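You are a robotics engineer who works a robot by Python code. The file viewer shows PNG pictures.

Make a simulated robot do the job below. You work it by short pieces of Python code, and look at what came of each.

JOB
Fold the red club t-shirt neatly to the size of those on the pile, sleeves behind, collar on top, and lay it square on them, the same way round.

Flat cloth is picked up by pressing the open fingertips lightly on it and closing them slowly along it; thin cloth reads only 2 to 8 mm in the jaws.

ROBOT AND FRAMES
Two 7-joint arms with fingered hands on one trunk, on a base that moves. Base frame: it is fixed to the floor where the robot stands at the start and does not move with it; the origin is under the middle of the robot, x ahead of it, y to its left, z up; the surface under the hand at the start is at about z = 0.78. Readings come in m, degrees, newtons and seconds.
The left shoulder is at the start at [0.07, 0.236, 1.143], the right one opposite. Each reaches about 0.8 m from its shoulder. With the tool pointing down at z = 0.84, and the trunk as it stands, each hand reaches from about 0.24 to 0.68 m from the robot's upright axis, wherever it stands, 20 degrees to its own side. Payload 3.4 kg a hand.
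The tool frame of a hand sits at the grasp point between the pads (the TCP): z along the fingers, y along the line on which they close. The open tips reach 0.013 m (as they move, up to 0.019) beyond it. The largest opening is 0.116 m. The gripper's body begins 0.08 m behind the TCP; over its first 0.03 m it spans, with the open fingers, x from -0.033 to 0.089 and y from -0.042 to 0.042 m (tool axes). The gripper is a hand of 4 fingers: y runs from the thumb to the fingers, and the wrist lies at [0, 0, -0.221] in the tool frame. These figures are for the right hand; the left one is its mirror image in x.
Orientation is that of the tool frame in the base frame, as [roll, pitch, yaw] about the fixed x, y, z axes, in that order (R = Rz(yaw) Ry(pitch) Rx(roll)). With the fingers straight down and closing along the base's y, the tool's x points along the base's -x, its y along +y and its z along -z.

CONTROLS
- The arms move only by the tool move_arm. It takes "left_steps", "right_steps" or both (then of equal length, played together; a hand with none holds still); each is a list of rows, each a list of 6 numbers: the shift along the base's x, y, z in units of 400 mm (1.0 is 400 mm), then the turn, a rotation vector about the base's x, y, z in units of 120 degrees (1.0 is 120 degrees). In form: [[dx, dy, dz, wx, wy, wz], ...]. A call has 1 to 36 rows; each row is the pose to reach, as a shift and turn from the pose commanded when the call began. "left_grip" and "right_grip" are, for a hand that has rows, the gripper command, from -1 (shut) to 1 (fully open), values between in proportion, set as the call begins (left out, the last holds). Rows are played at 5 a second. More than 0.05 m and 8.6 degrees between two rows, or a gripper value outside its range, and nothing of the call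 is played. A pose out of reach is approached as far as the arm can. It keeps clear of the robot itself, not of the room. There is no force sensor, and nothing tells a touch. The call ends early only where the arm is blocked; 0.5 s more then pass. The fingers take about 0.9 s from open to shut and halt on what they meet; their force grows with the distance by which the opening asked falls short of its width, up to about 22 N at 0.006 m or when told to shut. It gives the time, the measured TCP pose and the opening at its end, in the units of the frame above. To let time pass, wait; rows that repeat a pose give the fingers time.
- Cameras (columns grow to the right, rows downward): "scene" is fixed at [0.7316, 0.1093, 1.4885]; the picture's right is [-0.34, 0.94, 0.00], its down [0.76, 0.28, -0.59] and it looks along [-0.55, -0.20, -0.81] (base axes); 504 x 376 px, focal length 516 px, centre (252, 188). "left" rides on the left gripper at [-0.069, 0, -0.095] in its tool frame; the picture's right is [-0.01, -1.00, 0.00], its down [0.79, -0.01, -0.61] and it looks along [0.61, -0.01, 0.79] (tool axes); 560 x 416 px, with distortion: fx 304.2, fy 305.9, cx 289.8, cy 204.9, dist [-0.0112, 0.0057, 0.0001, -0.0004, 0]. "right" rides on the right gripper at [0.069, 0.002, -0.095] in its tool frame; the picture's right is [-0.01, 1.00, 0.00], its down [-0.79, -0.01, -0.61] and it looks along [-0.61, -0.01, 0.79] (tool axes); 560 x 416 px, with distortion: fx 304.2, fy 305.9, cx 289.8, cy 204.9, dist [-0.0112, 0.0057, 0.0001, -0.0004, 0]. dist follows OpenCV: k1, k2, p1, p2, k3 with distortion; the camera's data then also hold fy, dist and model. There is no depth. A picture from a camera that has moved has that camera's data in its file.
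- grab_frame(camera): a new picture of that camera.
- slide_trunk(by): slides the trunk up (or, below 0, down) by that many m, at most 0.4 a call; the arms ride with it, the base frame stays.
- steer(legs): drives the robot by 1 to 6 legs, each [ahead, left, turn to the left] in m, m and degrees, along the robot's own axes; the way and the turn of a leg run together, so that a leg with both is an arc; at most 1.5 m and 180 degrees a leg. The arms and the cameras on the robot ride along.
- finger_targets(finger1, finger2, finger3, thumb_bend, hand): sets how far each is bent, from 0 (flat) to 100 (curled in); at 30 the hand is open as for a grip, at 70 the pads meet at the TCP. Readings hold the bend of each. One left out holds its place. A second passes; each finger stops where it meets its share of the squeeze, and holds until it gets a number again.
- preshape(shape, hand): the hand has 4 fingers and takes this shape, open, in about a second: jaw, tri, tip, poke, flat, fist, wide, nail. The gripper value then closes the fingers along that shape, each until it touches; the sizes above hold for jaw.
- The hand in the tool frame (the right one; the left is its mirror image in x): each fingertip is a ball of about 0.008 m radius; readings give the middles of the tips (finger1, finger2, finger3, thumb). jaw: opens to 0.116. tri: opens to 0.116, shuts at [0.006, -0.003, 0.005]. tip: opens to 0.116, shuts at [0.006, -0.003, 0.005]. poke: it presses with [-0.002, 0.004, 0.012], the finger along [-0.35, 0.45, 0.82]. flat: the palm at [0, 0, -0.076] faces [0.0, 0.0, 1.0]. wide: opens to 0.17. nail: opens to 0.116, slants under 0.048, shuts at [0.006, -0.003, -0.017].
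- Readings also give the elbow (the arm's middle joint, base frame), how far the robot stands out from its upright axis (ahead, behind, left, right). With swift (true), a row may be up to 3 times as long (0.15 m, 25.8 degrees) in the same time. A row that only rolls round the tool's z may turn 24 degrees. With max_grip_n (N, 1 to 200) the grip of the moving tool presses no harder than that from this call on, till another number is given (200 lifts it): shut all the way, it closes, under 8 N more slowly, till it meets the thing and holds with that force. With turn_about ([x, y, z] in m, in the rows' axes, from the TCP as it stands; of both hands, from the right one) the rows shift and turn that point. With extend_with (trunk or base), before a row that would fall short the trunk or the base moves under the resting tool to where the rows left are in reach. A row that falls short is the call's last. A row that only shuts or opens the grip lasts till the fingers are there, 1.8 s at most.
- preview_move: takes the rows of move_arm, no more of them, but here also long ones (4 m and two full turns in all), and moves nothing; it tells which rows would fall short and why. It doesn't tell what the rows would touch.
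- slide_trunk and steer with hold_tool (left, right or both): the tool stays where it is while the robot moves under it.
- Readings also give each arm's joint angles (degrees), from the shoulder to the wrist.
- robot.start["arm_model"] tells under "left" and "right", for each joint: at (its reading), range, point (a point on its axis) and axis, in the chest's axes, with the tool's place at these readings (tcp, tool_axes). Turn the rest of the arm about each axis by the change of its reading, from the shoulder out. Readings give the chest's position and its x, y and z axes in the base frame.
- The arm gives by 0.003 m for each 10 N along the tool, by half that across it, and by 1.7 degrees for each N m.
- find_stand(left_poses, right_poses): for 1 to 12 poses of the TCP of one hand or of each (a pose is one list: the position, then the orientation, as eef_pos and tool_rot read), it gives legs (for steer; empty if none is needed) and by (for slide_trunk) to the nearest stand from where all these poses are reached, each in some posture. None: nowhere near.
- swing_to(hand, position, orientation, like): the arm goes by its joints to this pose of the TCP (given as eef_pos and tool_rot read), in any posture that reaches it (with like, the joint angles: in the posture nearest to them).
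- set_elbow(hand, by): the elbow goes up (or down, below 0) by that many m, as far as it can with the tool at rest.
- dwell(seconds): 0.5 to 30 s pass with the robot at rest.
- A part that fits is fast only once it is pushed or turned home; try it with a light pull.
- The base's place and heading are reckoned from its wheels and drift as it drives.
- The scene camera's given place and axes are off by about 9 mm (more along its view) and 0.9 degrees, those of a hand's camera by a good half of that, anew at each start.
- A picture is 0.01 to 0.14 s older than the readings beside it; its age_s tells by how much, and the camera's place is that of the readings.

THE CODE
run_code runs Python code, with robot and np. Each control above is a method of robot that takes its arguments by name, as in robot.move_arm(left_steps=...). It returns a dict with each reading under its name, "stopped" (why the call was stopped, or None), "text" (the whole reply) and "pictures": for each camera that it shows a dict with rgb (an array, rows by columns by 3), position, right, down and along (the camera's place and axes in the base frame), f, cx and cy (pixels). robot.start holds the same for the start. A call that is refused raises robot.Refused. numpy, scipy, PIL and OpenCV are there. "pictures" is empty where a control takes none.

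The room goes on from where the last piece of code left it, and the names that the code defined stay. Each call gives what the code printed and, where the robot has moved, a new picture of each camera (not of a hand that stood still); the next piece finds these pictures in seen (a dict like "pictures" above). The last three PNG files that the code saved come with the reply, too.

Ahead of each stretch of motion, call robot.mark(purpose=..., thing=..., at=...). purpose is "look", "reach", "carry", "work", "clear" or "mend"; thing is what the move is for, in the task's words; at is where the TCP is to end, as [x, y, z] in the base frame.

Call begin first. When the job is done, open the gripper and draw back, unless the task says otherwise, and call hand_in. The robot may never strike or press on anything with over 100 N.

Request:
begin()

```text
The code runs in /workdir/runs/start0.
time: 0.0
left_eef_pos: [0.4424, 0.18, 1.0318]
left_tool_rot: [180.0, 0.0, -179.9]
left_width: 0.116
left_shape: jaw
left_bend: [30.0, 30.0, 30.0, 30.0]
left_fingertips: [[-0.0182, 0.0657, 0.0051], [0.0184, 0.066, 0.0054], [0.0191, -0.0662, 0.0057], [-0.0186, -0.0659, 0.0051]]
left_joint angles: [97.5, 48.3, -79.0, 107.2, -80.2, 104.2, -29.3]
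left_elbow: [0.271, 0.421, 1.175]
right_eef_pos: [0.4726, -0.1965, 0.9813]
right_tool_rot: [179.9, 0.0, 180.0]
right_width: 0.116
right_shape: jaw
right_bend: [30.0, 30.0, 30.0, 30.0]
right_fingertips: [[0.0195, 0.0663, 0.005], [-0.0183, 0.066, 0.0053], [-0.0193, -0.066, 0.0052], [0.0187, -0.0665, 0.0053]]
right_joint angles: [68.8, 41.9, -52.6, 102.8, -101.6, 115.0, 143.1]
right_elbow: [0.28, -0.402, 1.08]
trunk travel left (down, up): [-0.65, 0.29]
robot x, y, heading: [-0.0028, -0.0011, -0.2]
stands out: [0.54, 0.26, 0.49, 0.48]
chest position: [0.0033, 0.0, 1.1433]
chest axes: [[1.0, 0.0, -0.0029], [0.0, 1.0, 0.0], [0.0029, 0.0, 1.0]]
at 0 s; pictures: scene, right, left
```

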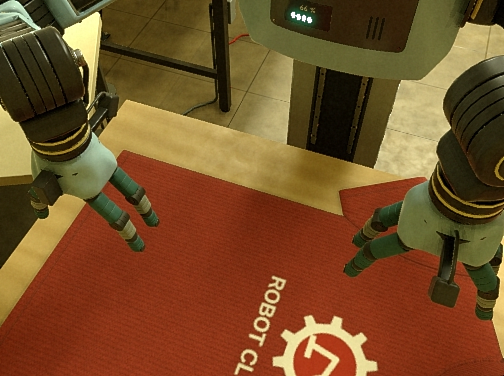

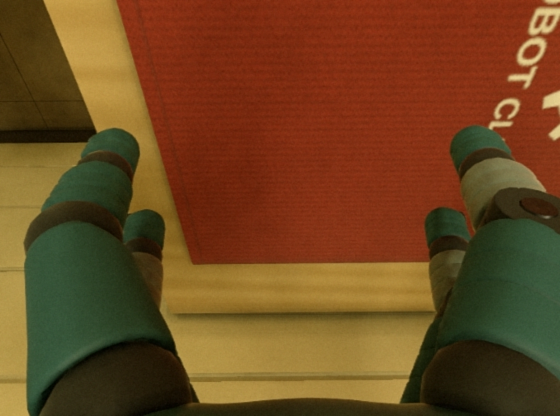

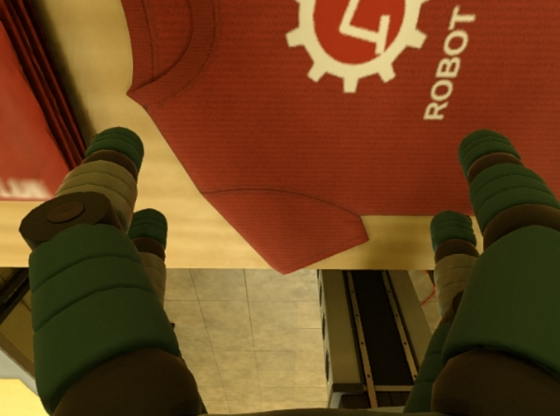

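```python
import numpy as np, cv2, json
from PIL import Image
S=robot.start
print(S.keys())
for k,p in S['pictures'].items():
    print(k,{a:(b if a!='rgb' else b.shape) for a,b in p.items()})
print(json.dumps(S['arm_model'],default=lambda o:np.array(o).tolist()))
def save(p,name,s=2):
    im=Image.fromarray(np.array(p['rgb']).astype(np.uint8)); im=im.resize((int(im.width*s),int(im.height*s)),Image.LANCZOS); im.save(name)
for k in ['scene','left','right']: save(S['pictures'][k],k+'0.png',2.5)
```

```text
dict_keys(['stopped', 'text', 'time', 'left_eef_pos', 'left_tool_rot', 'left_width', 'left_shape', 'left_bend', 'left_fingertips', 'left_joint angles', 'left_elbow', 'right_eef_pos', 'right_tool_rot', 'right_width', 'right_shape', 'right_bend', 'right_fingertips', 'right_joint angles', 'right_elbow', 'trunk travel left (down, up)', 'robot x, y, heading', 'stands out', 'chest position', 'chest axes', 'pictures', 'arm_model'])
scene {'position': array([0.7316, 0.1093, 1.4885]), 'right': array([-0.3437,  0.9391,  0.    ]), 'down': array([ 0.7596,  0.278 , -0.588 ]), 'along': array([-0.5522, -0.2021, -0.8089]), 'f': 516.5, 'cx': 252.0, 'cy': 188.0, 'age_s': 0.044, 'rgb': (376, 504, 3)}
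right {'position': array([ 0.4026, -0.1951,  1.0758]), 'right': array([0.0088, 1.    , 0.0019]), 'down': array([ 0.7942, -0.0082,  0.6075]), 'along': array([ 0.6075, -0.0038, -0.7943]), 'f': 304.2, 'cx': 289.8, 'cy': 204.9, 'fy': 305.9, 'dist': array([-0.0112,  0.0057,  0.0001, -0.0004,  0.    ]), 'model': 'radial', 'age_s': 0.024, 'rgb': (416, 560, 3)}
left {'position': array([0.5121, 0.1793, 1.1274]), 'right': array([ 1.070e-02, -9.999e-01, -2.000e-04]), 'down': array([-0.7946, -0.0085,  0.6071]), 'along': array([-0.6071, -0.0063, -0.7946]), 'f': 304.2, 'cx': 289.8, 'cy': 204.9, 'fy': 305.9, 'dist': array([-0.0112,  0.0057,  0.0001, -0.0004,  0.    ]), 'model': 'radial', 'age_s': 0.055, 'rgb': (416, 560, 3)}
{"left": {"at": [97.49, 48.28, -79.04, 107.19, -80.22, 104.16, -29.3], "range": [[-66.0, 170.0], [-23.0, 147.0], [-147.0, 147.0], [2.0, 144.0], [-164.0, 164.0], [-115.0, 115.0], [-172.0, 172.0]], "point": [[0.0667, 0.1692, 0.0003], [0.0667, 0.2361, 0.0003], [0.1208, 0.2973, 0.0076], [0.2672, 0.4215, 0.0327], [0.3373, 0.3543, 0.0616], [0.4352, 0.18, 0.1125], [0.4355, 0.18, 0.0575]], "axis": [[0.0, -1.0, 0.0], [-0.1332, 0.0, 0.9911], [-0.6596, -0.7463, -0.0887], [0.2714, -0.1265, -0.9541], [-0.4746, 0.8448, -0.247], [0.8713, 0.4908, 0.0047], [-0.0053, -0.0002, 1.0]], "slides": [false, false, false, false, false, false, false], "tcp": [0.4364, 0.18, -0.1089], "tool_axes": [[-1.0, -0.0016, -0.0053], [-0.0016, 1.0, 0.0002], [0.0053, 0.0002, -1.0]]}, "right": {"at": [68.77, 41.87, -52.59, 102.79, -101.61, 114.97, 143.12], "range": [[-66.0, 170.0], [-23.0, 147.0], [-147.0, 147.0], [2.0, 144.0], [-164.0, 164.0], [-115.0, 115.0], [-172.0, 172.0]], "point": [[0.0667, -0.1692, 0.0003], [0.0667, -0.2361, 0.0003], [0.1237, -0.2909, -0.0217], [0.2772, -0.4017, -0.0621], [0.3537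, -0.3462, -0.0258], [0.4655, -0.1967, 0.0622], [0.4658, -0.1967, 0.0072]], "axis": [[0.0, -1.0, 0.0], [-0.3594, 0.0, -0.9332], [0.6949, -0.6675, -0.2676], [-0.093, -0.4524, 0.8869], [0.5415, 0.7246, 0.4264], [-0.7997, 0.6004, -0.0046], [0.0065, 0.001, -1.0]], "slides": [false, false, false, false, false, false, false], "tcp": [0.4669, -0.1965, -0.1592], "tool_axes": [[-1.0, 0.0003, -0.0065], [0.0003, 1.0, 0.001], [0.0065, 0.001, -1.0]]}}
at 0 s; pictures: scene0.png, left0.png, right0.png
```

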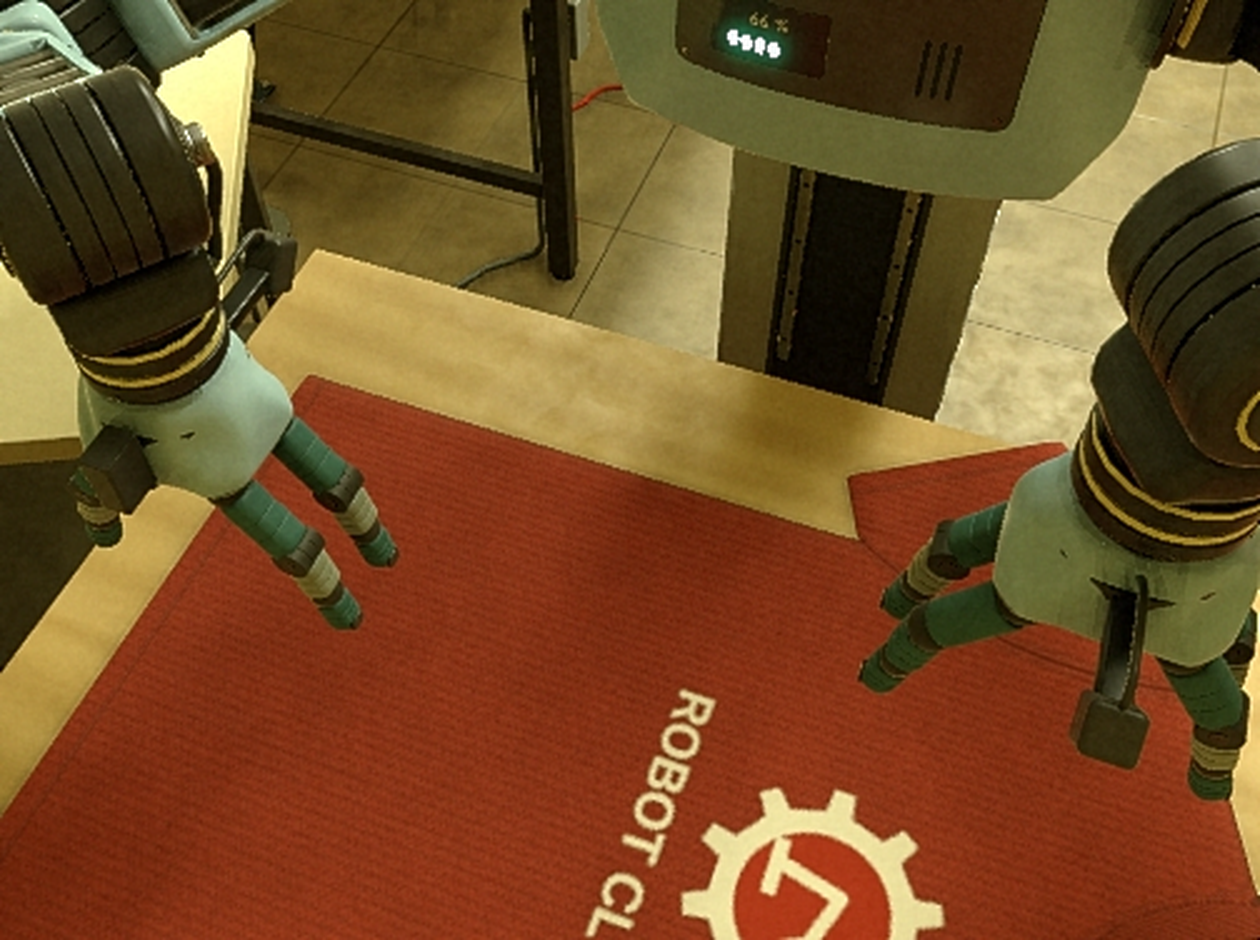

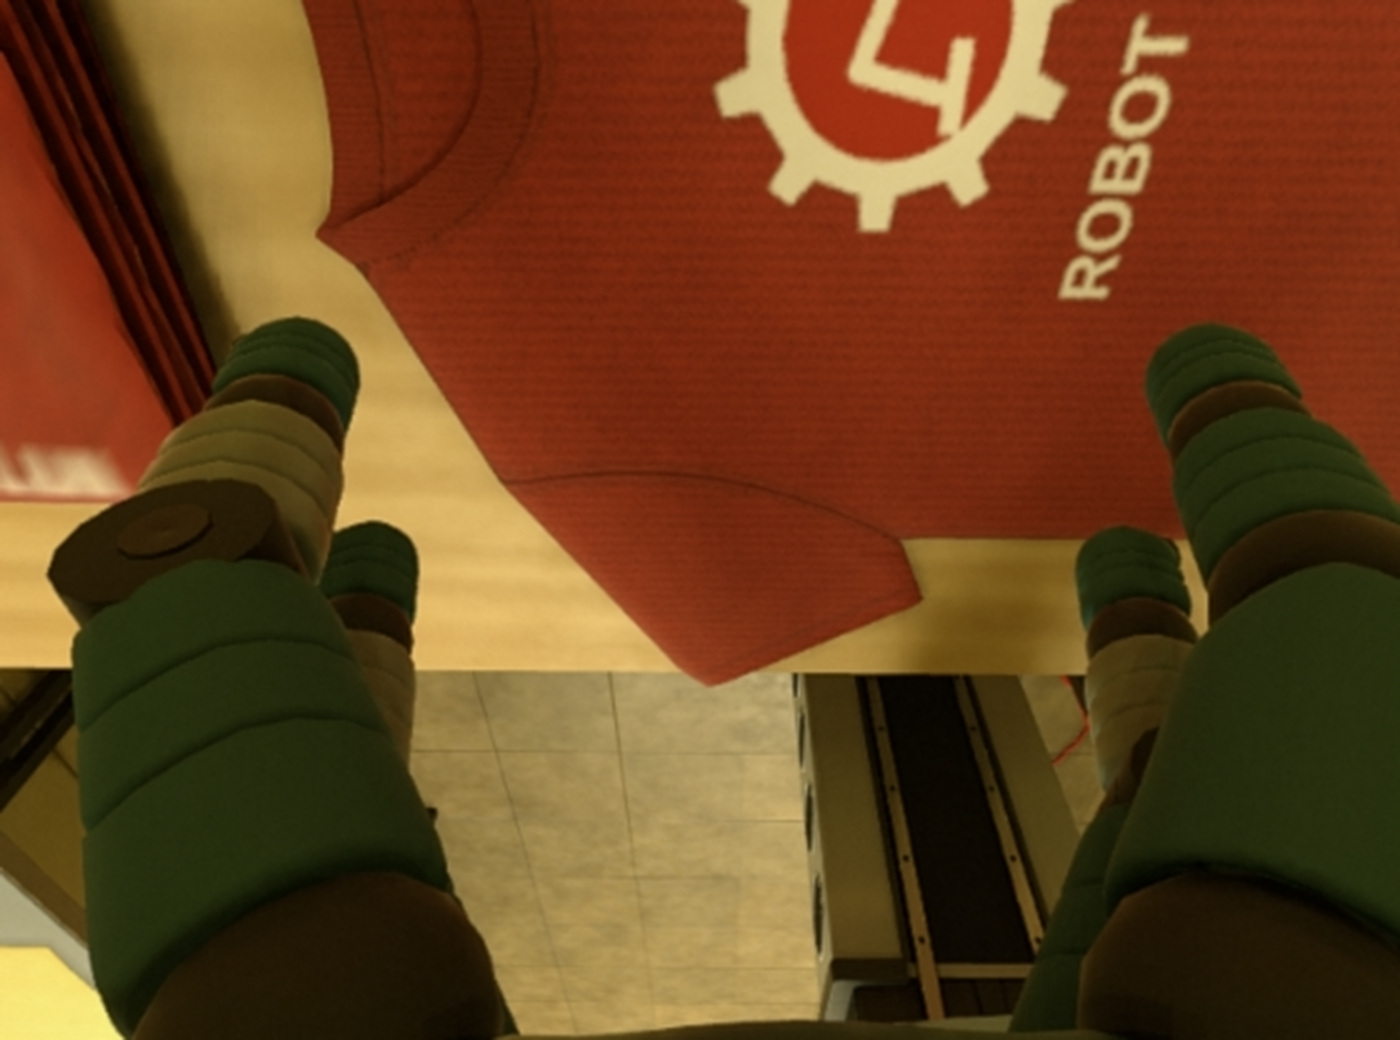

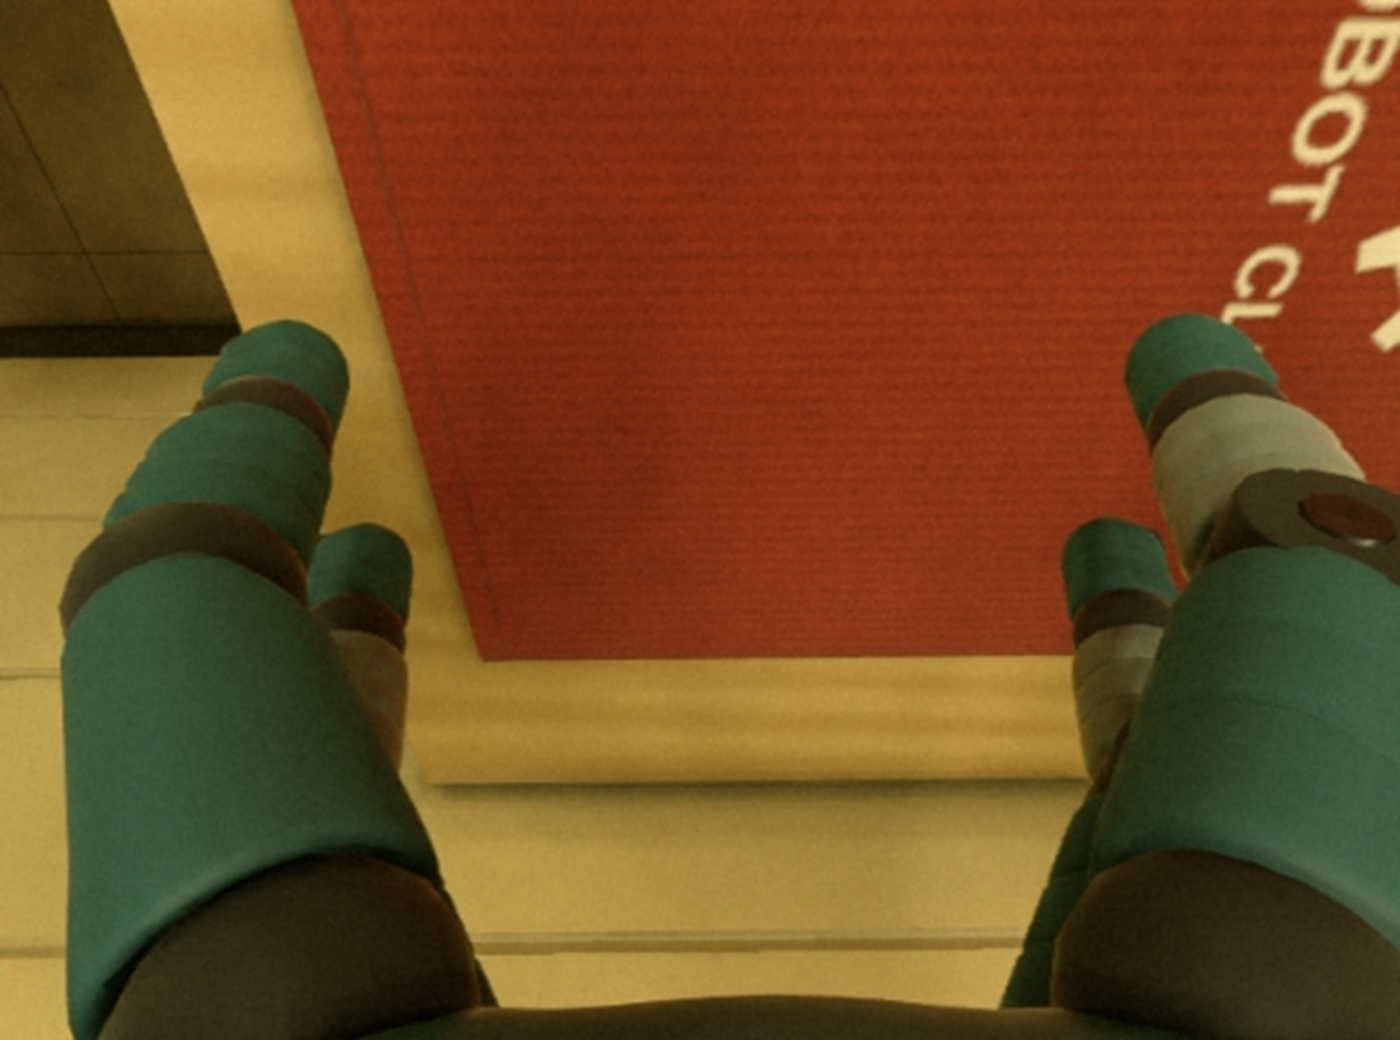

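```python
from PIL import ImageDraw
def proj(p,P):
    P=np.asarray(P,float); d=P-np.array(p['position'])
    z=d@np.array(p['along']); x=d@np.array(p['right'])/z; y=d@np.array(p['down'])/z
    if 'dist' in p:
        k1,k2,p1,p2,k3=p['dist']; r2=x*x+y*y; r2=np.minimum(r2,4)
        f=1+k1*r2+k2*r2*r2
        x,y=x*f+2*p1*x*y+p2*(r2+2*x*x), y*f+p1*(r2+2*y*y)+2*p2*x*y
    u=p['f']*x+p['cx']; v=p.get('fy',p['f'])*y+p['cy']
    u=np.where(z>0.01,u,-1e4)
    return u,v
def ray(p,u,v):
    if 'dist' in p:
        K=np.array([[p['f'],0,p['cx']],[0,p['fy'],p['cy']],[0,0,1]])
        x,y=cv2.undistortPoints(np.array([[[u,v]]],float),K,np.array(p['dist']))[0,0]
    else: x,y=(u-p['cx'])/p['f'],(v-p['cy'])/p['f']
    d=np.array(p['along'])+x*np.array(p['right'])+y*np.array(p['down'])
    return np.array(p['position']),d/np.linalg.norm(d)
def bp(p,u,v,z=0.78):
    o,d=ray(p,u,v); return o+d*(z-o[2])/d[2]
def tri(obs):
    A=np.zeros((3,3));b=np.zeros(3)
    for p,u,v in obs:
        o,d=ray(p,u,v); M=np.eye(3)-np.outer(d,d); A+=M;b+=M@o
    X=np.linalg.solve(A,b)
    return X,[np.round(np.array(proj(p,X))-[u,v],1) for p,u,v in obs]
def ortho(p,name=None,z=0.78,xr=(0.1,1.0),yr=(-0.6,0.8),s=900,grid=0.1):
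    H=int((xr[1]-xr[0])*s);W=int((yr[1]-yr[0])*s)
    X,Y=np.meshgrid(xr[1]-np.arange(H)/s,yr[1]-np.arange(W)/s,indexing='ij')
    u,v=proj(p,np.stack([X,Y,np.full_like(X,z)],-1))
    im=cv2.remap(np.array(p['rgb']).astype(np.uint8),u.astype(np.float32),v.astype(np.float32),cv2.INTER_CUBIC)
    I=Image.fromarray(im); D=ImageDraw.Draw(I)
    if grid:
      for x in np.arange(np.ceil(xr[0]/grid)*grid,xr[1],grid):
        r=(xr[1]-x)*s; D.line([(0,r),(W,r)],fill=(80,160,255)); D.text((2,r),'%.2f'%x,fill=(255,255,255))
      for y in np.arange(np.ceil(yr[0]/grid)*grid,yr[1],grid):
        c=(yr[1]-y)*s; D.line([(c,0),(c,H)],fill=(80,160,255)); D.text((c+2,2),'%.2f'%y,fill=(255,255,255))
    if name: I.save(name)
    return I
P0=S['pictures']
for k in P0: ortho(P0[k],'o_'+k+'.png')
for k,pts in dict(scene=[(310,377),(850,478),(858,540),(1060,443),(316,250)],left=[(317,236),(505,483),(710,686),(922,600),(903,540),(600,672)],right=[(483,660),(293,0),(430,782),(1060,655),(110,0)]).items():
    for u,v in pts: print(k,u,v,bp(P0[k],u/2.5,v/2.5).round(3))
```

```text
scene 310 377 [ 0.249 -0.311  0.78 ]
scene 850 478 [0.203 0.074 0.78 ]
scene 858 540 [0.25  0.091 0.78 ]
scene 1060 443 [0.125 0.203 0.78 ]
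scene 316 250 [ 0.134 -0.368  0.78 ]
left 317 236 [0.401 0.362 0.78 ]
left 505 483 [0.266 0.299 0.78 ]
left 710 686 [0.095 0.185 0.78 ]
left 922 600 [0.179 0.051 0.78 ]
left 903 540 [0.227 0.071 0.78 ]
left 600 672 [0.109 0.26  0.78 ]
right 483 660 [ 0.734 -0.336  0.78 ]
right 293 0 [ 0.419 -0.335  0.78 ]
right 430 782 [ 0.854 -0.396  0.78 ]
right 1060 655 [ 0.733 -0.005  0.78 ]
right 110 0 [ 0.419 -0.394  0.78 ]
at 0 s; pictures: o_scene.png, o_right.png, o_left.png
```

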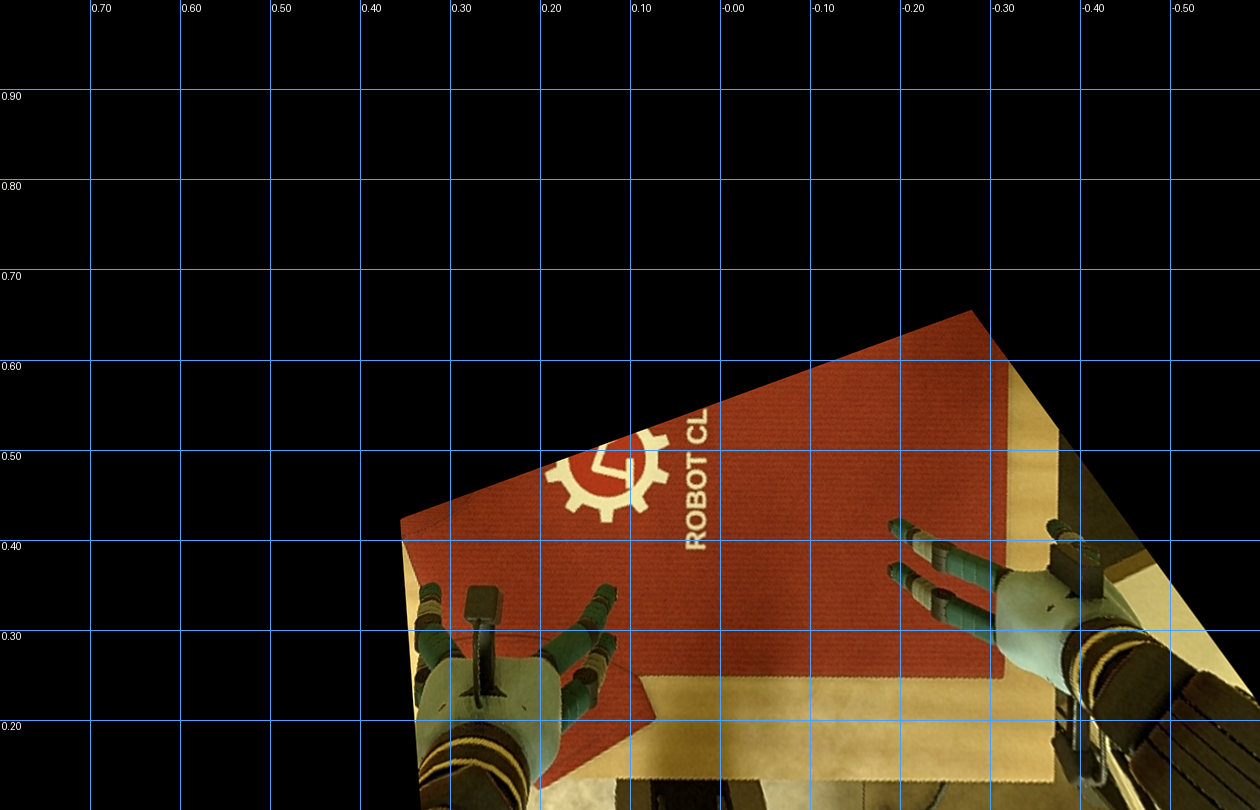

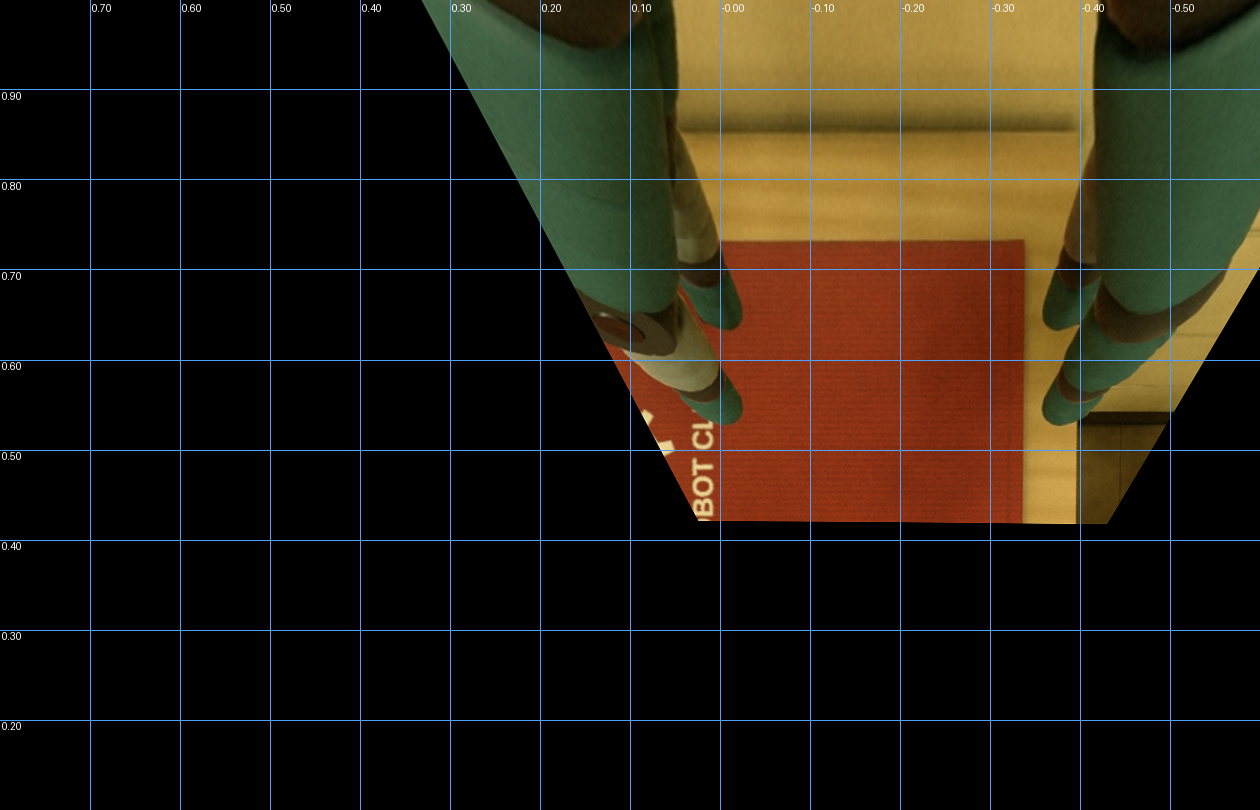

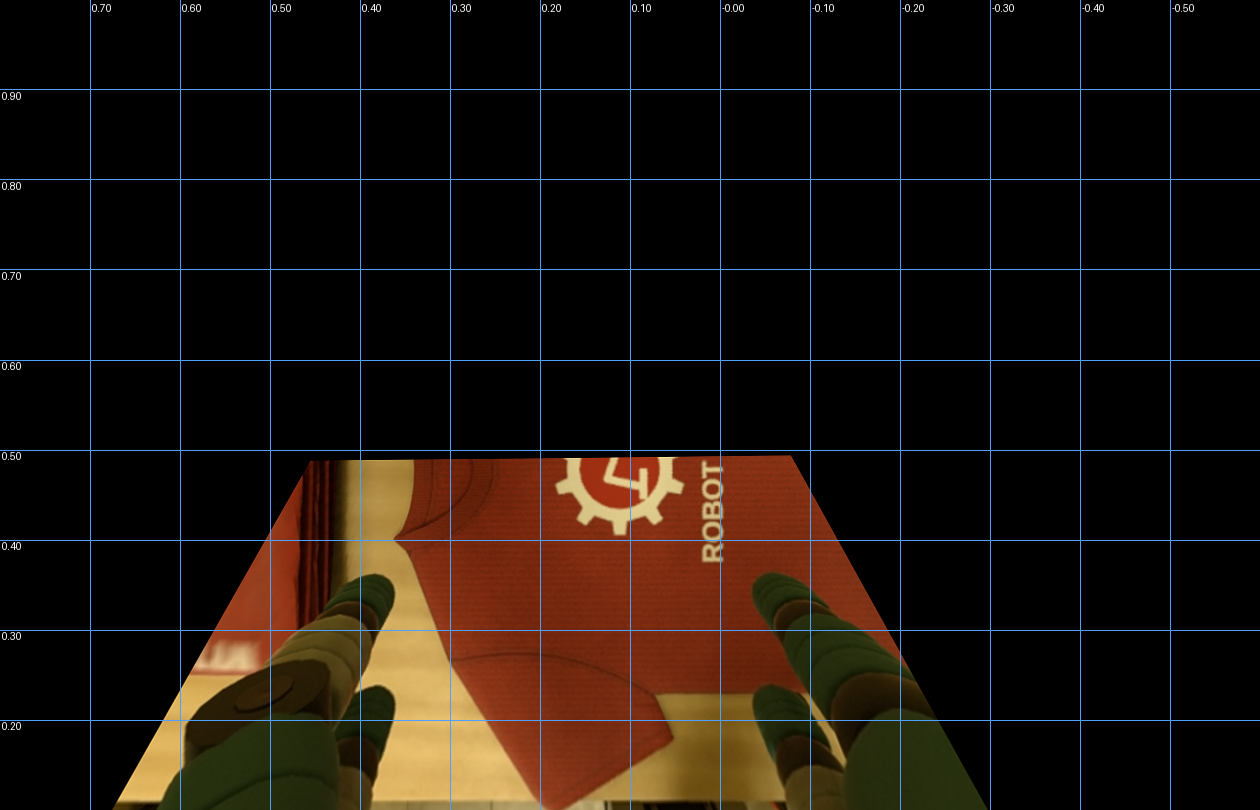

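```python
from scipy.spatial.transform import Rotation as Rot, Slerp
def RR(yaw,roll=180,pitch=0): return Rot.from_euler('xyz',[roll,pitch,yaw],degrees=True)
cmd={h:[np.array(S[h+'_eef_pos'],float),Rot.from_euler('xyz',S[h+'_tool_rot'],degrees=True)] for h in('left','right')}
last=S
def rows_of(h,poses):
    p0,r0=cmd[h]
    return [list(map(float,np.r_[(np.array(p)-p0)/0.4,(r*r0.inv()).as_rotvec(degrees=True)/120])) for p,r in poses]
def line(h,p,r=None,n=10,start=None,ease=True):
    p0,r0=start if start else cmd[h]
    r=r0 if r is None else r
    sl=Slerp([0,1],Rot.concatenate([r0,r])); out=[]
    for i in range(1,n+1):
        t=i/n
        if ease: t=0.6*t+0.4*(3*t*t-2*t**3)
        out.append((p0+(np.array(p,float)-p0)*t,sl(min(t,1))))
    return out
def show(r):
    print('t',r['time'],'stopped',r['stopped'])
    for h in('left','right'):
        print(h,r[h+'_eef_pos'],r[h+'_tool_rot'],'w',r[h+'_width'],'j',r[h+'_joint angles'],'elb',r[h+'_elbow'])
    print('base',r['robot x, y, heading'],'chest',r['chest position'])
def go(L=None,R=None,lg=None,rg=None,quiet=False,**kw):
    global last
    a={}
    if L: a['left_steps']=rows_of('left',L)
    if R: a['right_steps']=rows_of('right',R)
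    if lg is not None: a['left_grip']=lg
    if rg is not None: a['right_grip']=rg
    r=robot.move_arm(**a,**kw); last=r
    for h,Q in(('left',L),('right',R)):
        if Q: cmd[h]=[np.array(Q[-1][0],float),Q[-1][1]]
    if r['stopped']: print('STOPPED',r['text'])
    if not quiet: show(r)
    return r
def prev(L=None,R=None):
    a={}
    if L: a['left_steps']=rows_of('left',L)
    if R: a['right_steps']=rows_of('right',R)
    r=robot.preview_move(**a); print(r['text']); return r
L=line('left',[0.41,0.29,1.02],RR(90),14); R=line('right',[0.38,-0.30,0.97],RR(-90),14)
prev(L,R)
robot.mark(purpose='reach',thing='red club t-shirt, near shoulder and hem',at=[0.41,0.29,1.02])
r=go(L,R)
P1=r['pictures']
save(P1['left'],'a.png',2.5); save(P1['right'],'b.png',2.5); ortho(P1['left'],'c.png',z=0.82,xr=(0.1,0.8),yr=(0.2,1.0),s=1300)
```

```text
every row is in reach
left fingertips at the last pose, as now bent (base frame): [[0.475, 0.271, 1.015], [0.475, 0.309, 1.015], [0.343, 0.309, 1.015], [0.343, 0.271, 1.015]]
right fingertips at the last pose, as now bent (base frame): [[0.313, -0.319, 0.965], [0.313, -0.281, 0.965], [0.445, -0.281, 0.966], [0.445, -0.319, 0.966]]
t 4.1 stopped None
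left [0.4084, 0.2902, 1.0205] [-179.8, 0.2, 90.0] w 0.116 j [91.0, 70.2, -72.7, 116.0, -81.3, 106.2, -132.8] elb [0.188, 0.484, 1.154]
right [0.3791, -0.2996, 0.9704] [-179.9, 0.3, -90.0] w 0.116 j [73.2, 78.0, -62.3, 125.4, -86.3, 100.7, 46.9] elb [0.152, -0.498, 1.132]
base [-0.0028, -0.0011, -0.2] chest [0.0023, -0.0001, 1.1432]
Traceback (most recent call last):
  File "code3", line 46, in <module>
    save(P1['left'],'a.png',2.5); save(P1['right'],'b.png',2.5); ortho(P1['left'],'c.png',z=0.82,xr=(0.1,0.8),yr=(0.2,1.0),s=1300)
         ~~^^^^^^^^
KeyError: 'left'
at 4 s; pictures: scene, right, left
```

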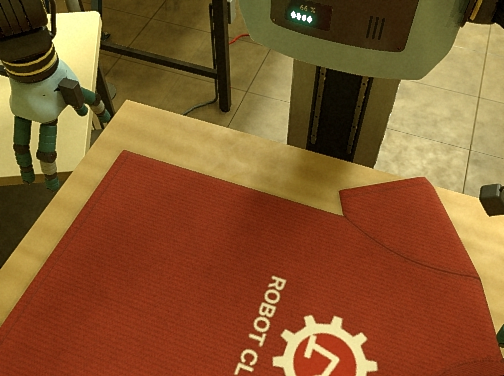

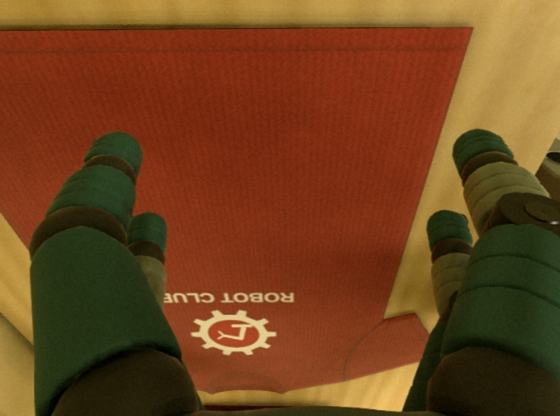

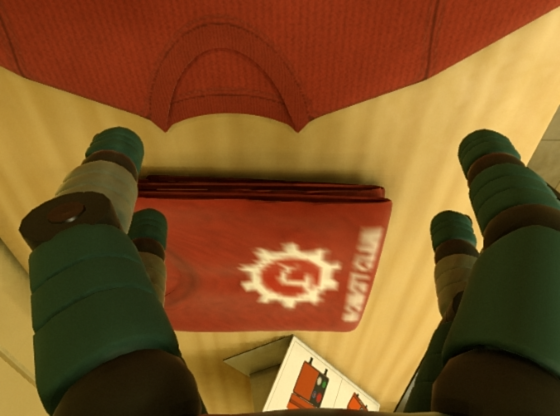

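```python
P1=dict(seen)
print(P1['left']['position'],P1['right']['position'])
save(P1['left'],'a.png',2.5); ortho(P1['right'],'b.png',xr=(0.0,0.9),yr=(-0.5,0.6),s=1000); ortho(P1['left'],'c.png',z=0.82,xr=(0.1,0.8),yr=(0.2,1.0),s=1300)
```

```text
[0.4088 0.2205 1.1164] [ 0.3774 -0.3703  1.0641]
at 4 s; pictures: a.png, b.png, c.png
```

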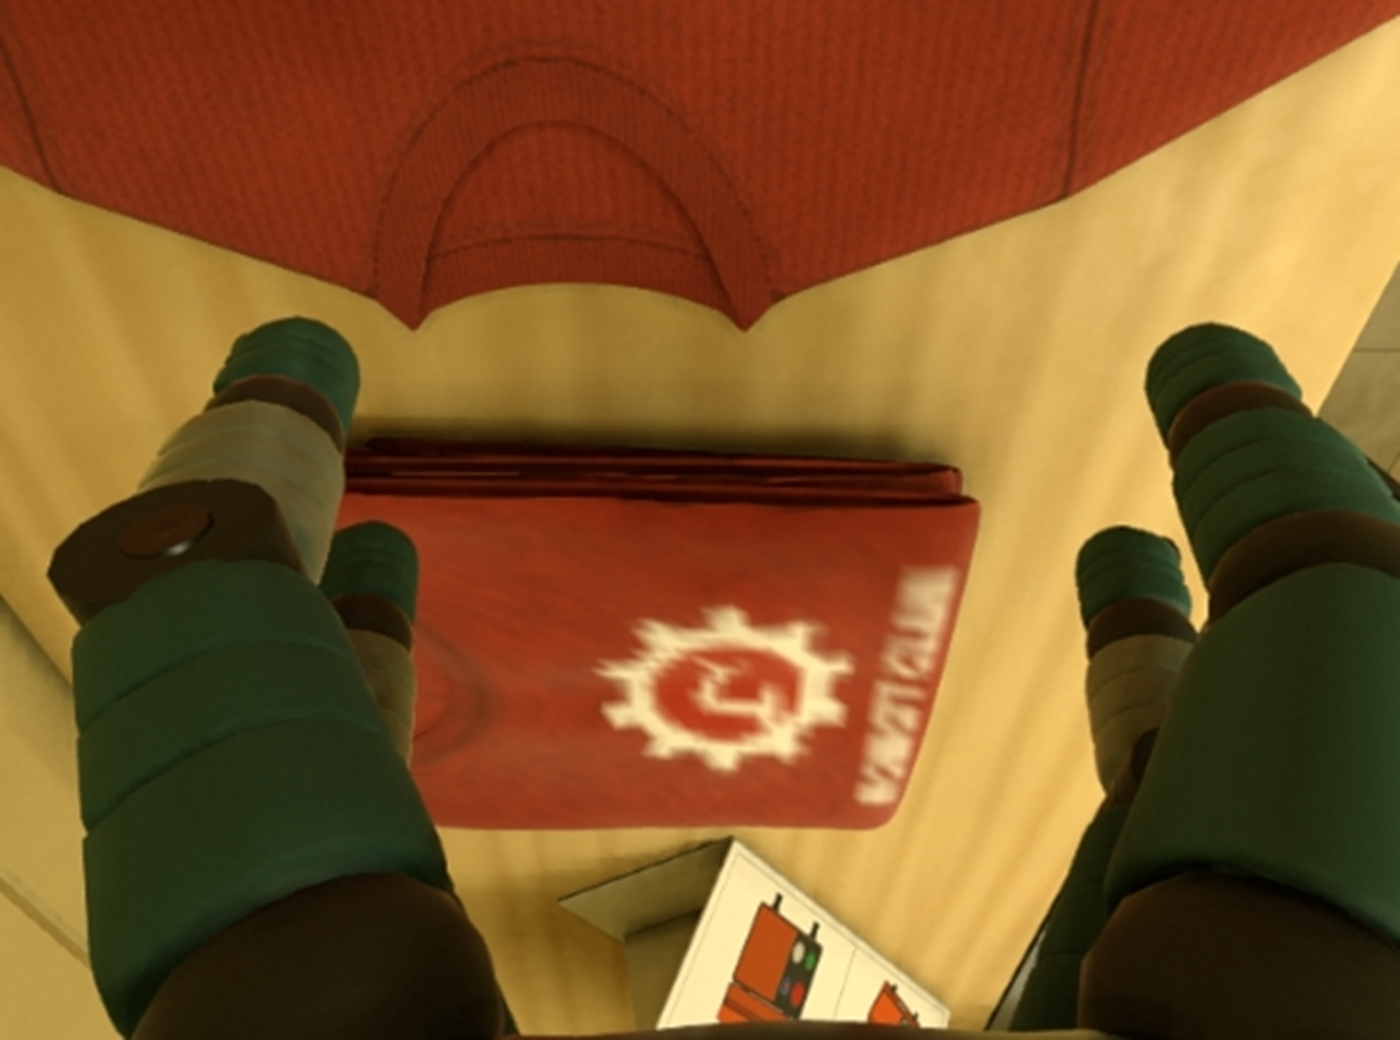

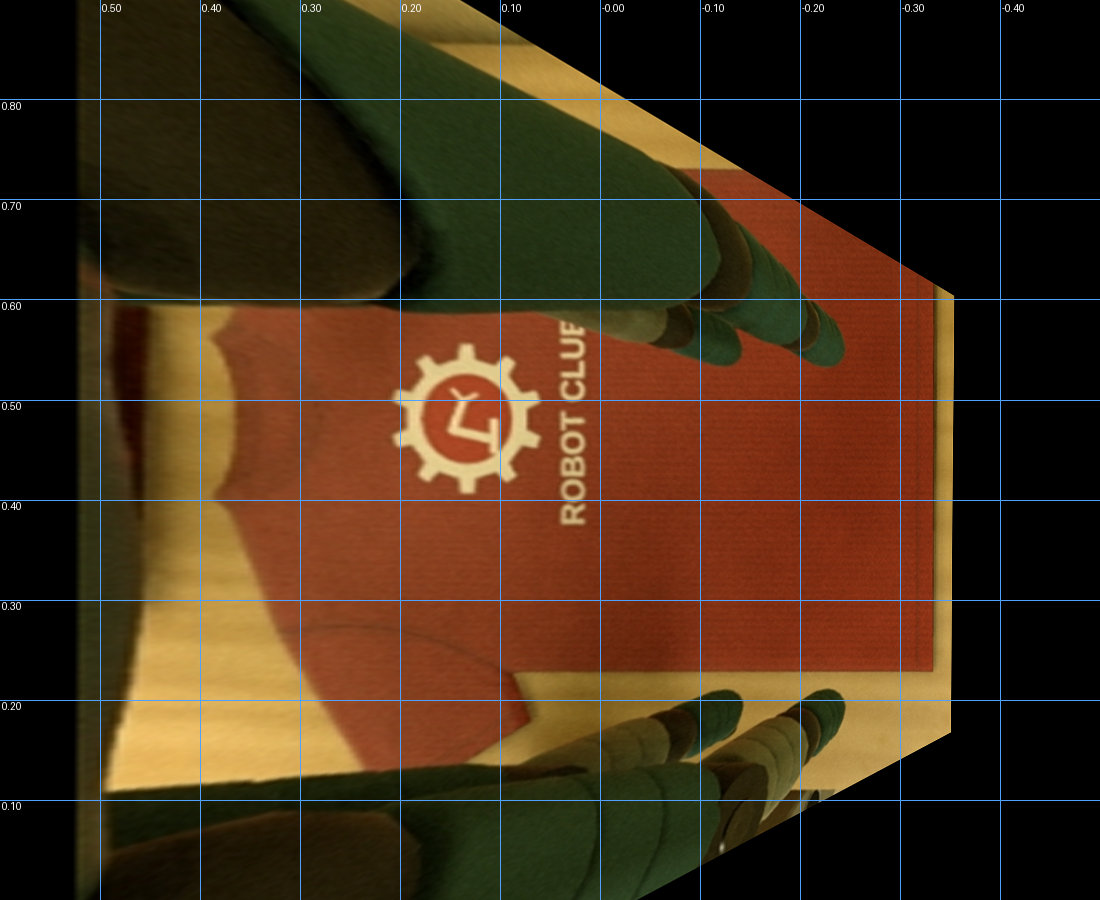

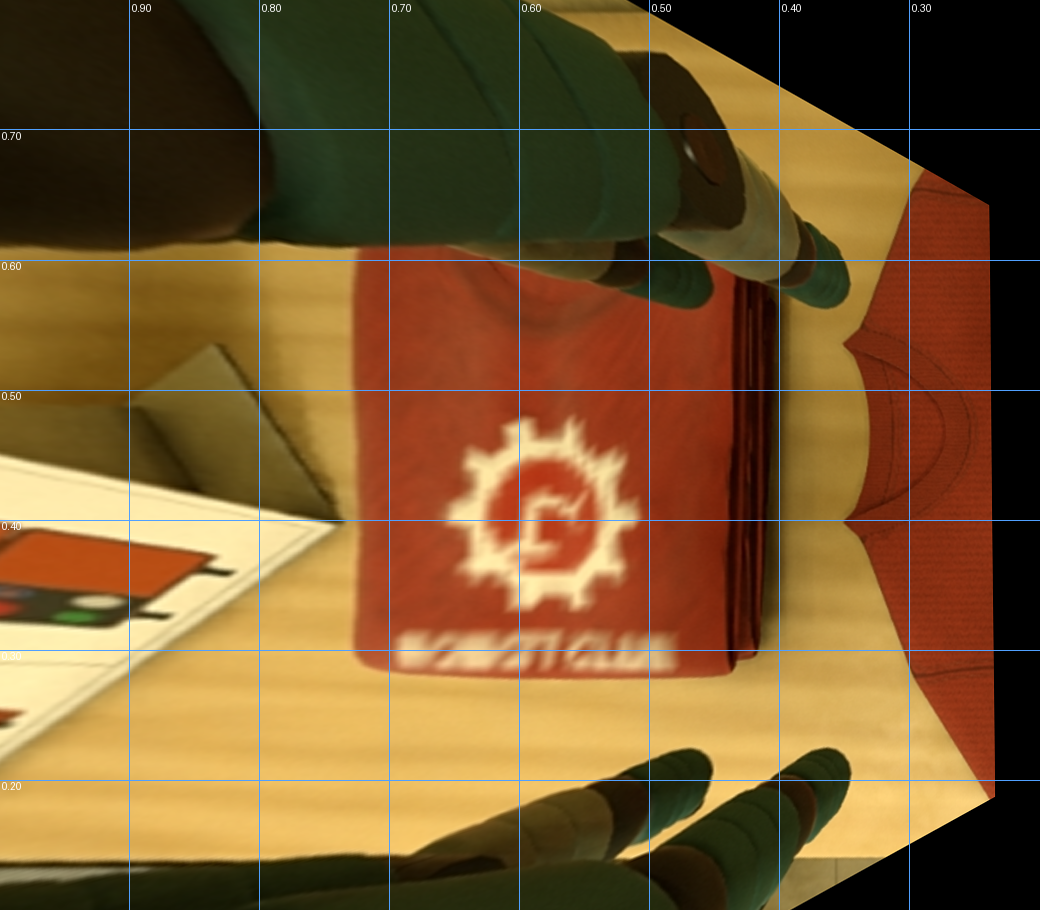

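```python
def crop(p,box,name,s=6,rot=0):
    im=Image.fromarray(np.array(p['rgb']).astype(np.uint8)).crop(box); im=im.resize((im.width*s,im.height*s),Image.BICUBIC).rotate(rot,expand=True); im.save(name)
fr=[robot.grab_frame(camera='left')['pictures']['left'] for i in range(4)]
av=dict(fr[0]); av['rgb']=np.mean([f['rgb'] for f in fr],0)
crop(av,(210,316,440,416),'a.png',6,180)
crop(av,(130,160,410,345),'b.png',5)
crop(P0['left'],(0,0,140,230),'c.png',5)
```

```text
at 4 s; pictures: a.png, b.png, c.png
```

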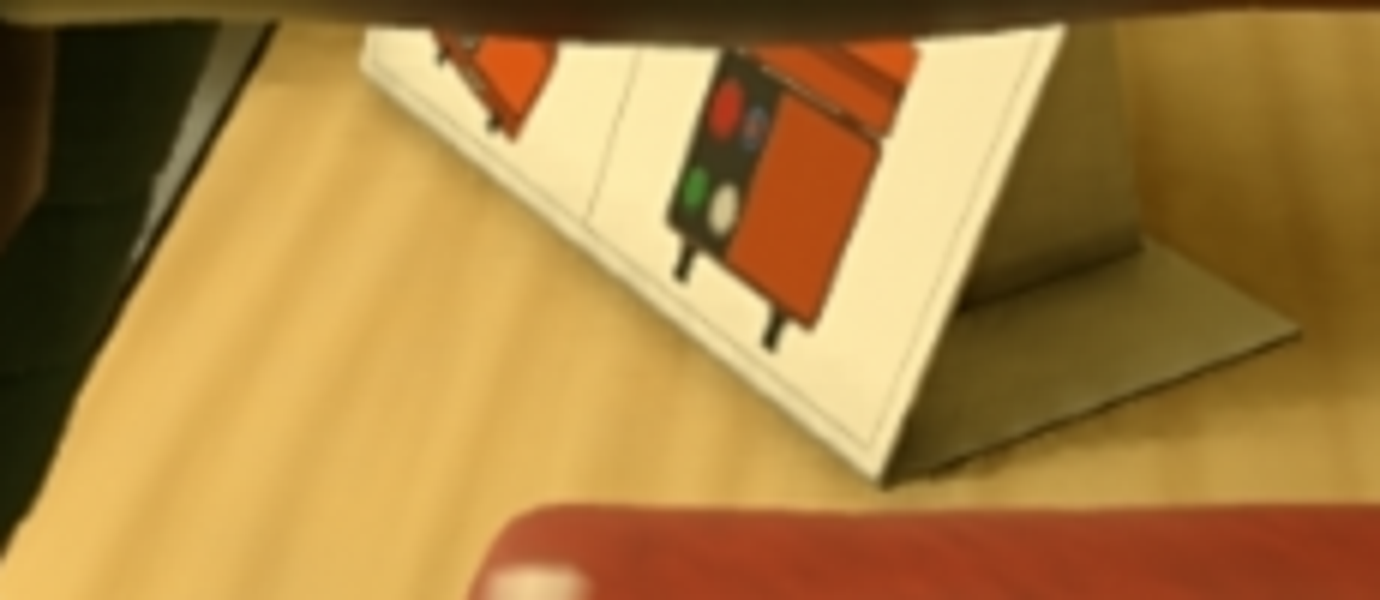

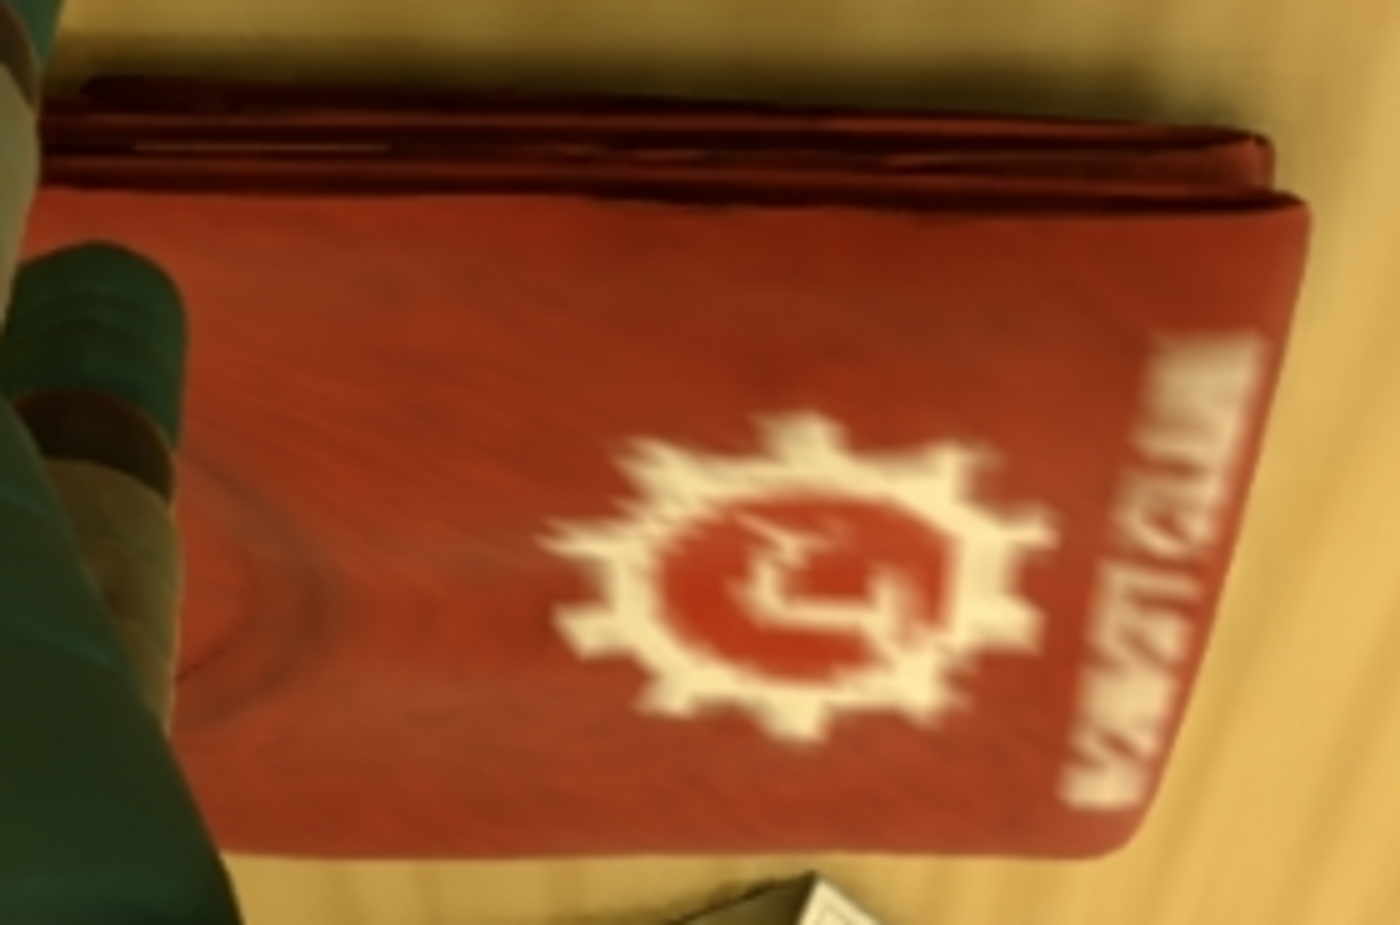

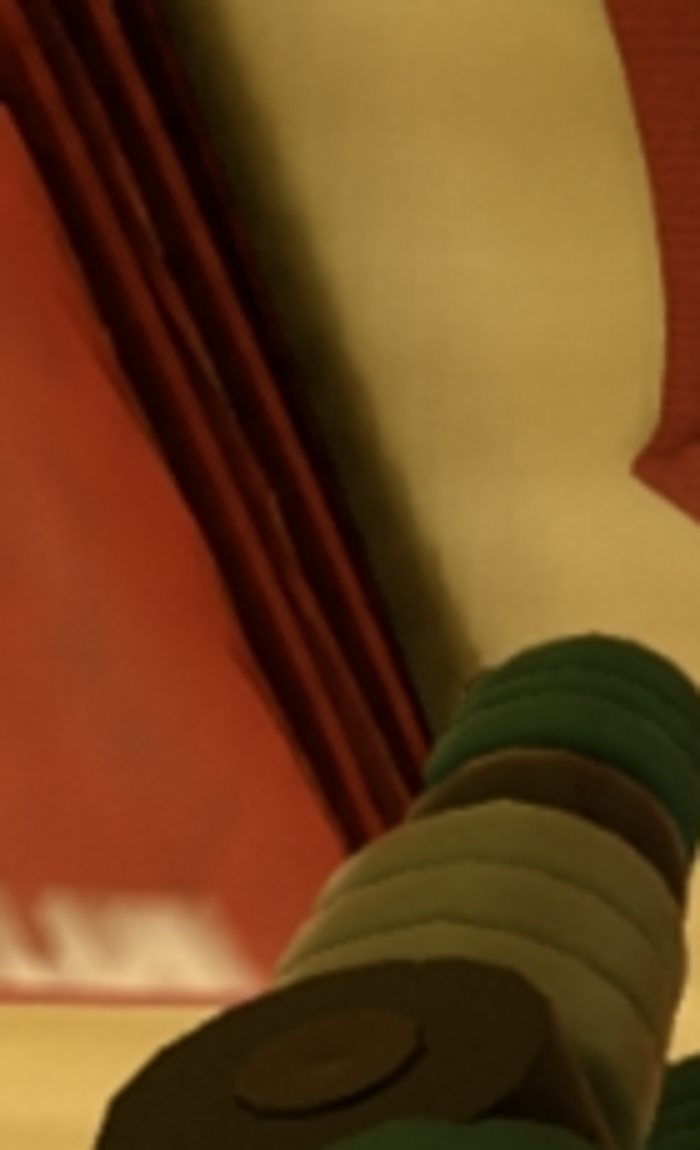

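```python
l0,l1,r0,r1=P0['left'],av,P0['right'],P1['right']
print('neck near',tri([(l0,317/2.5,236/2.5),(l1,745/2.5,331/2.5)]))
print('shoulder near',tri([(l0,505/2.5,483/2.5),(l1,1066/2.5,199/2.5)]))
print('collar seam',tri([(l0,362/2.5,268/2.5),(l1,776/2.5,299/2.5)]))
print('pile text',tri([(l0,51,197),(l1,382.4,228)]))
for n,(u,v) in dict(neckfar=(416,331),necknear=(745,331),shfar=(55,190),shnear=(1066,199),scoop=(548,121),scoop2=(548,58),card=(733,838),cardfoot=(558,903),card2=(948,1015)).items(): print(n,bp(l1,u/2.5,v/2.5,0.783).round(4))
for z in (0.81,0.82,0.83):
  print(z,[bp(l1,130+u/5,160+v/5,z).round(3)[:2] for u,v in [(1308,210),(1125,850),(240,853),(30,190),(805,575),(250,590),(320,590)]])
print(bp(r1,472,27,0.783),bp(r1,0,29,0.783),bp(r1,384,317,0.783))
crop(r0,(440,0,560,160),'a.png',6); crop(r1,(150,280,320,370),'b.png',7)
```

```text
neck near (array([0.39518061, 0.37498977, 0.76107929]), [array([-2.4, -0.3]), array([ 0.6, -2.1])])
shoulder near (array([0.25059672, 0.31085819, 0.75745483]), [array([-2.5, -0.4]), array([ 1.7, -3.3])])
collar seam (array([0.38061457, 0.35740439, 0.76267015]), [array([-2.7, -0.3]), array([ 0.7, -2.5])])
pile text (array([0.28341661, 0.48227084, 0.81669318]), [array([-2.3,  0.4]), array([ 0.3, -1.7])])
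neckfar [0.5501 0.3691 0.783 ]
necknear [0.3966 0.368  0.783 ]
shfar [0.6861 0.3077 0.783 ]
shnear [0.2627 0.3078 0.783 ]
scoop [0.4771 0.2803 0.783 ]
scoop2 [0.4743 0.2586 0.783 ]
card [0.3951 0.8057 0.783 ]
cardfoot [0.5512 0.915  0.783 ]
card2 [0.1498 1.1704 0.783 ]
0.81 [array([0.277, 0.448]), array([0.283, 0.74 ]), array([0.609, 0.744]), array([0.597, 0.444]), array([0.402, 0.587]), array([0.574, 0.595]), array([0.552, 0.595])]
0.82 [array([0.282, 0.44 ]), array([0.287, 0.723]), array([0.602, 0.727]), array([0.591, 0.437]), array([0.403, 0.575]), array([0.568, 0.583]), array([0.547, 0.583])]
0.83 [array([0.286, 0.433]), array([0.291, 0.706]), array([0.595, 0.71 ]), array([0.585, 0.429]), array([0.403, 0.563]), array([0.563, 0.571]), array([0.543, 0.571])]
[ 0.23112096 -0.33273632  0.783     ] [ 0.61380244 -0.33432237  0.783     ] [0.22801366 0.07793106 0.783     ]
at 4 s; pictures: a.png, b.png
```

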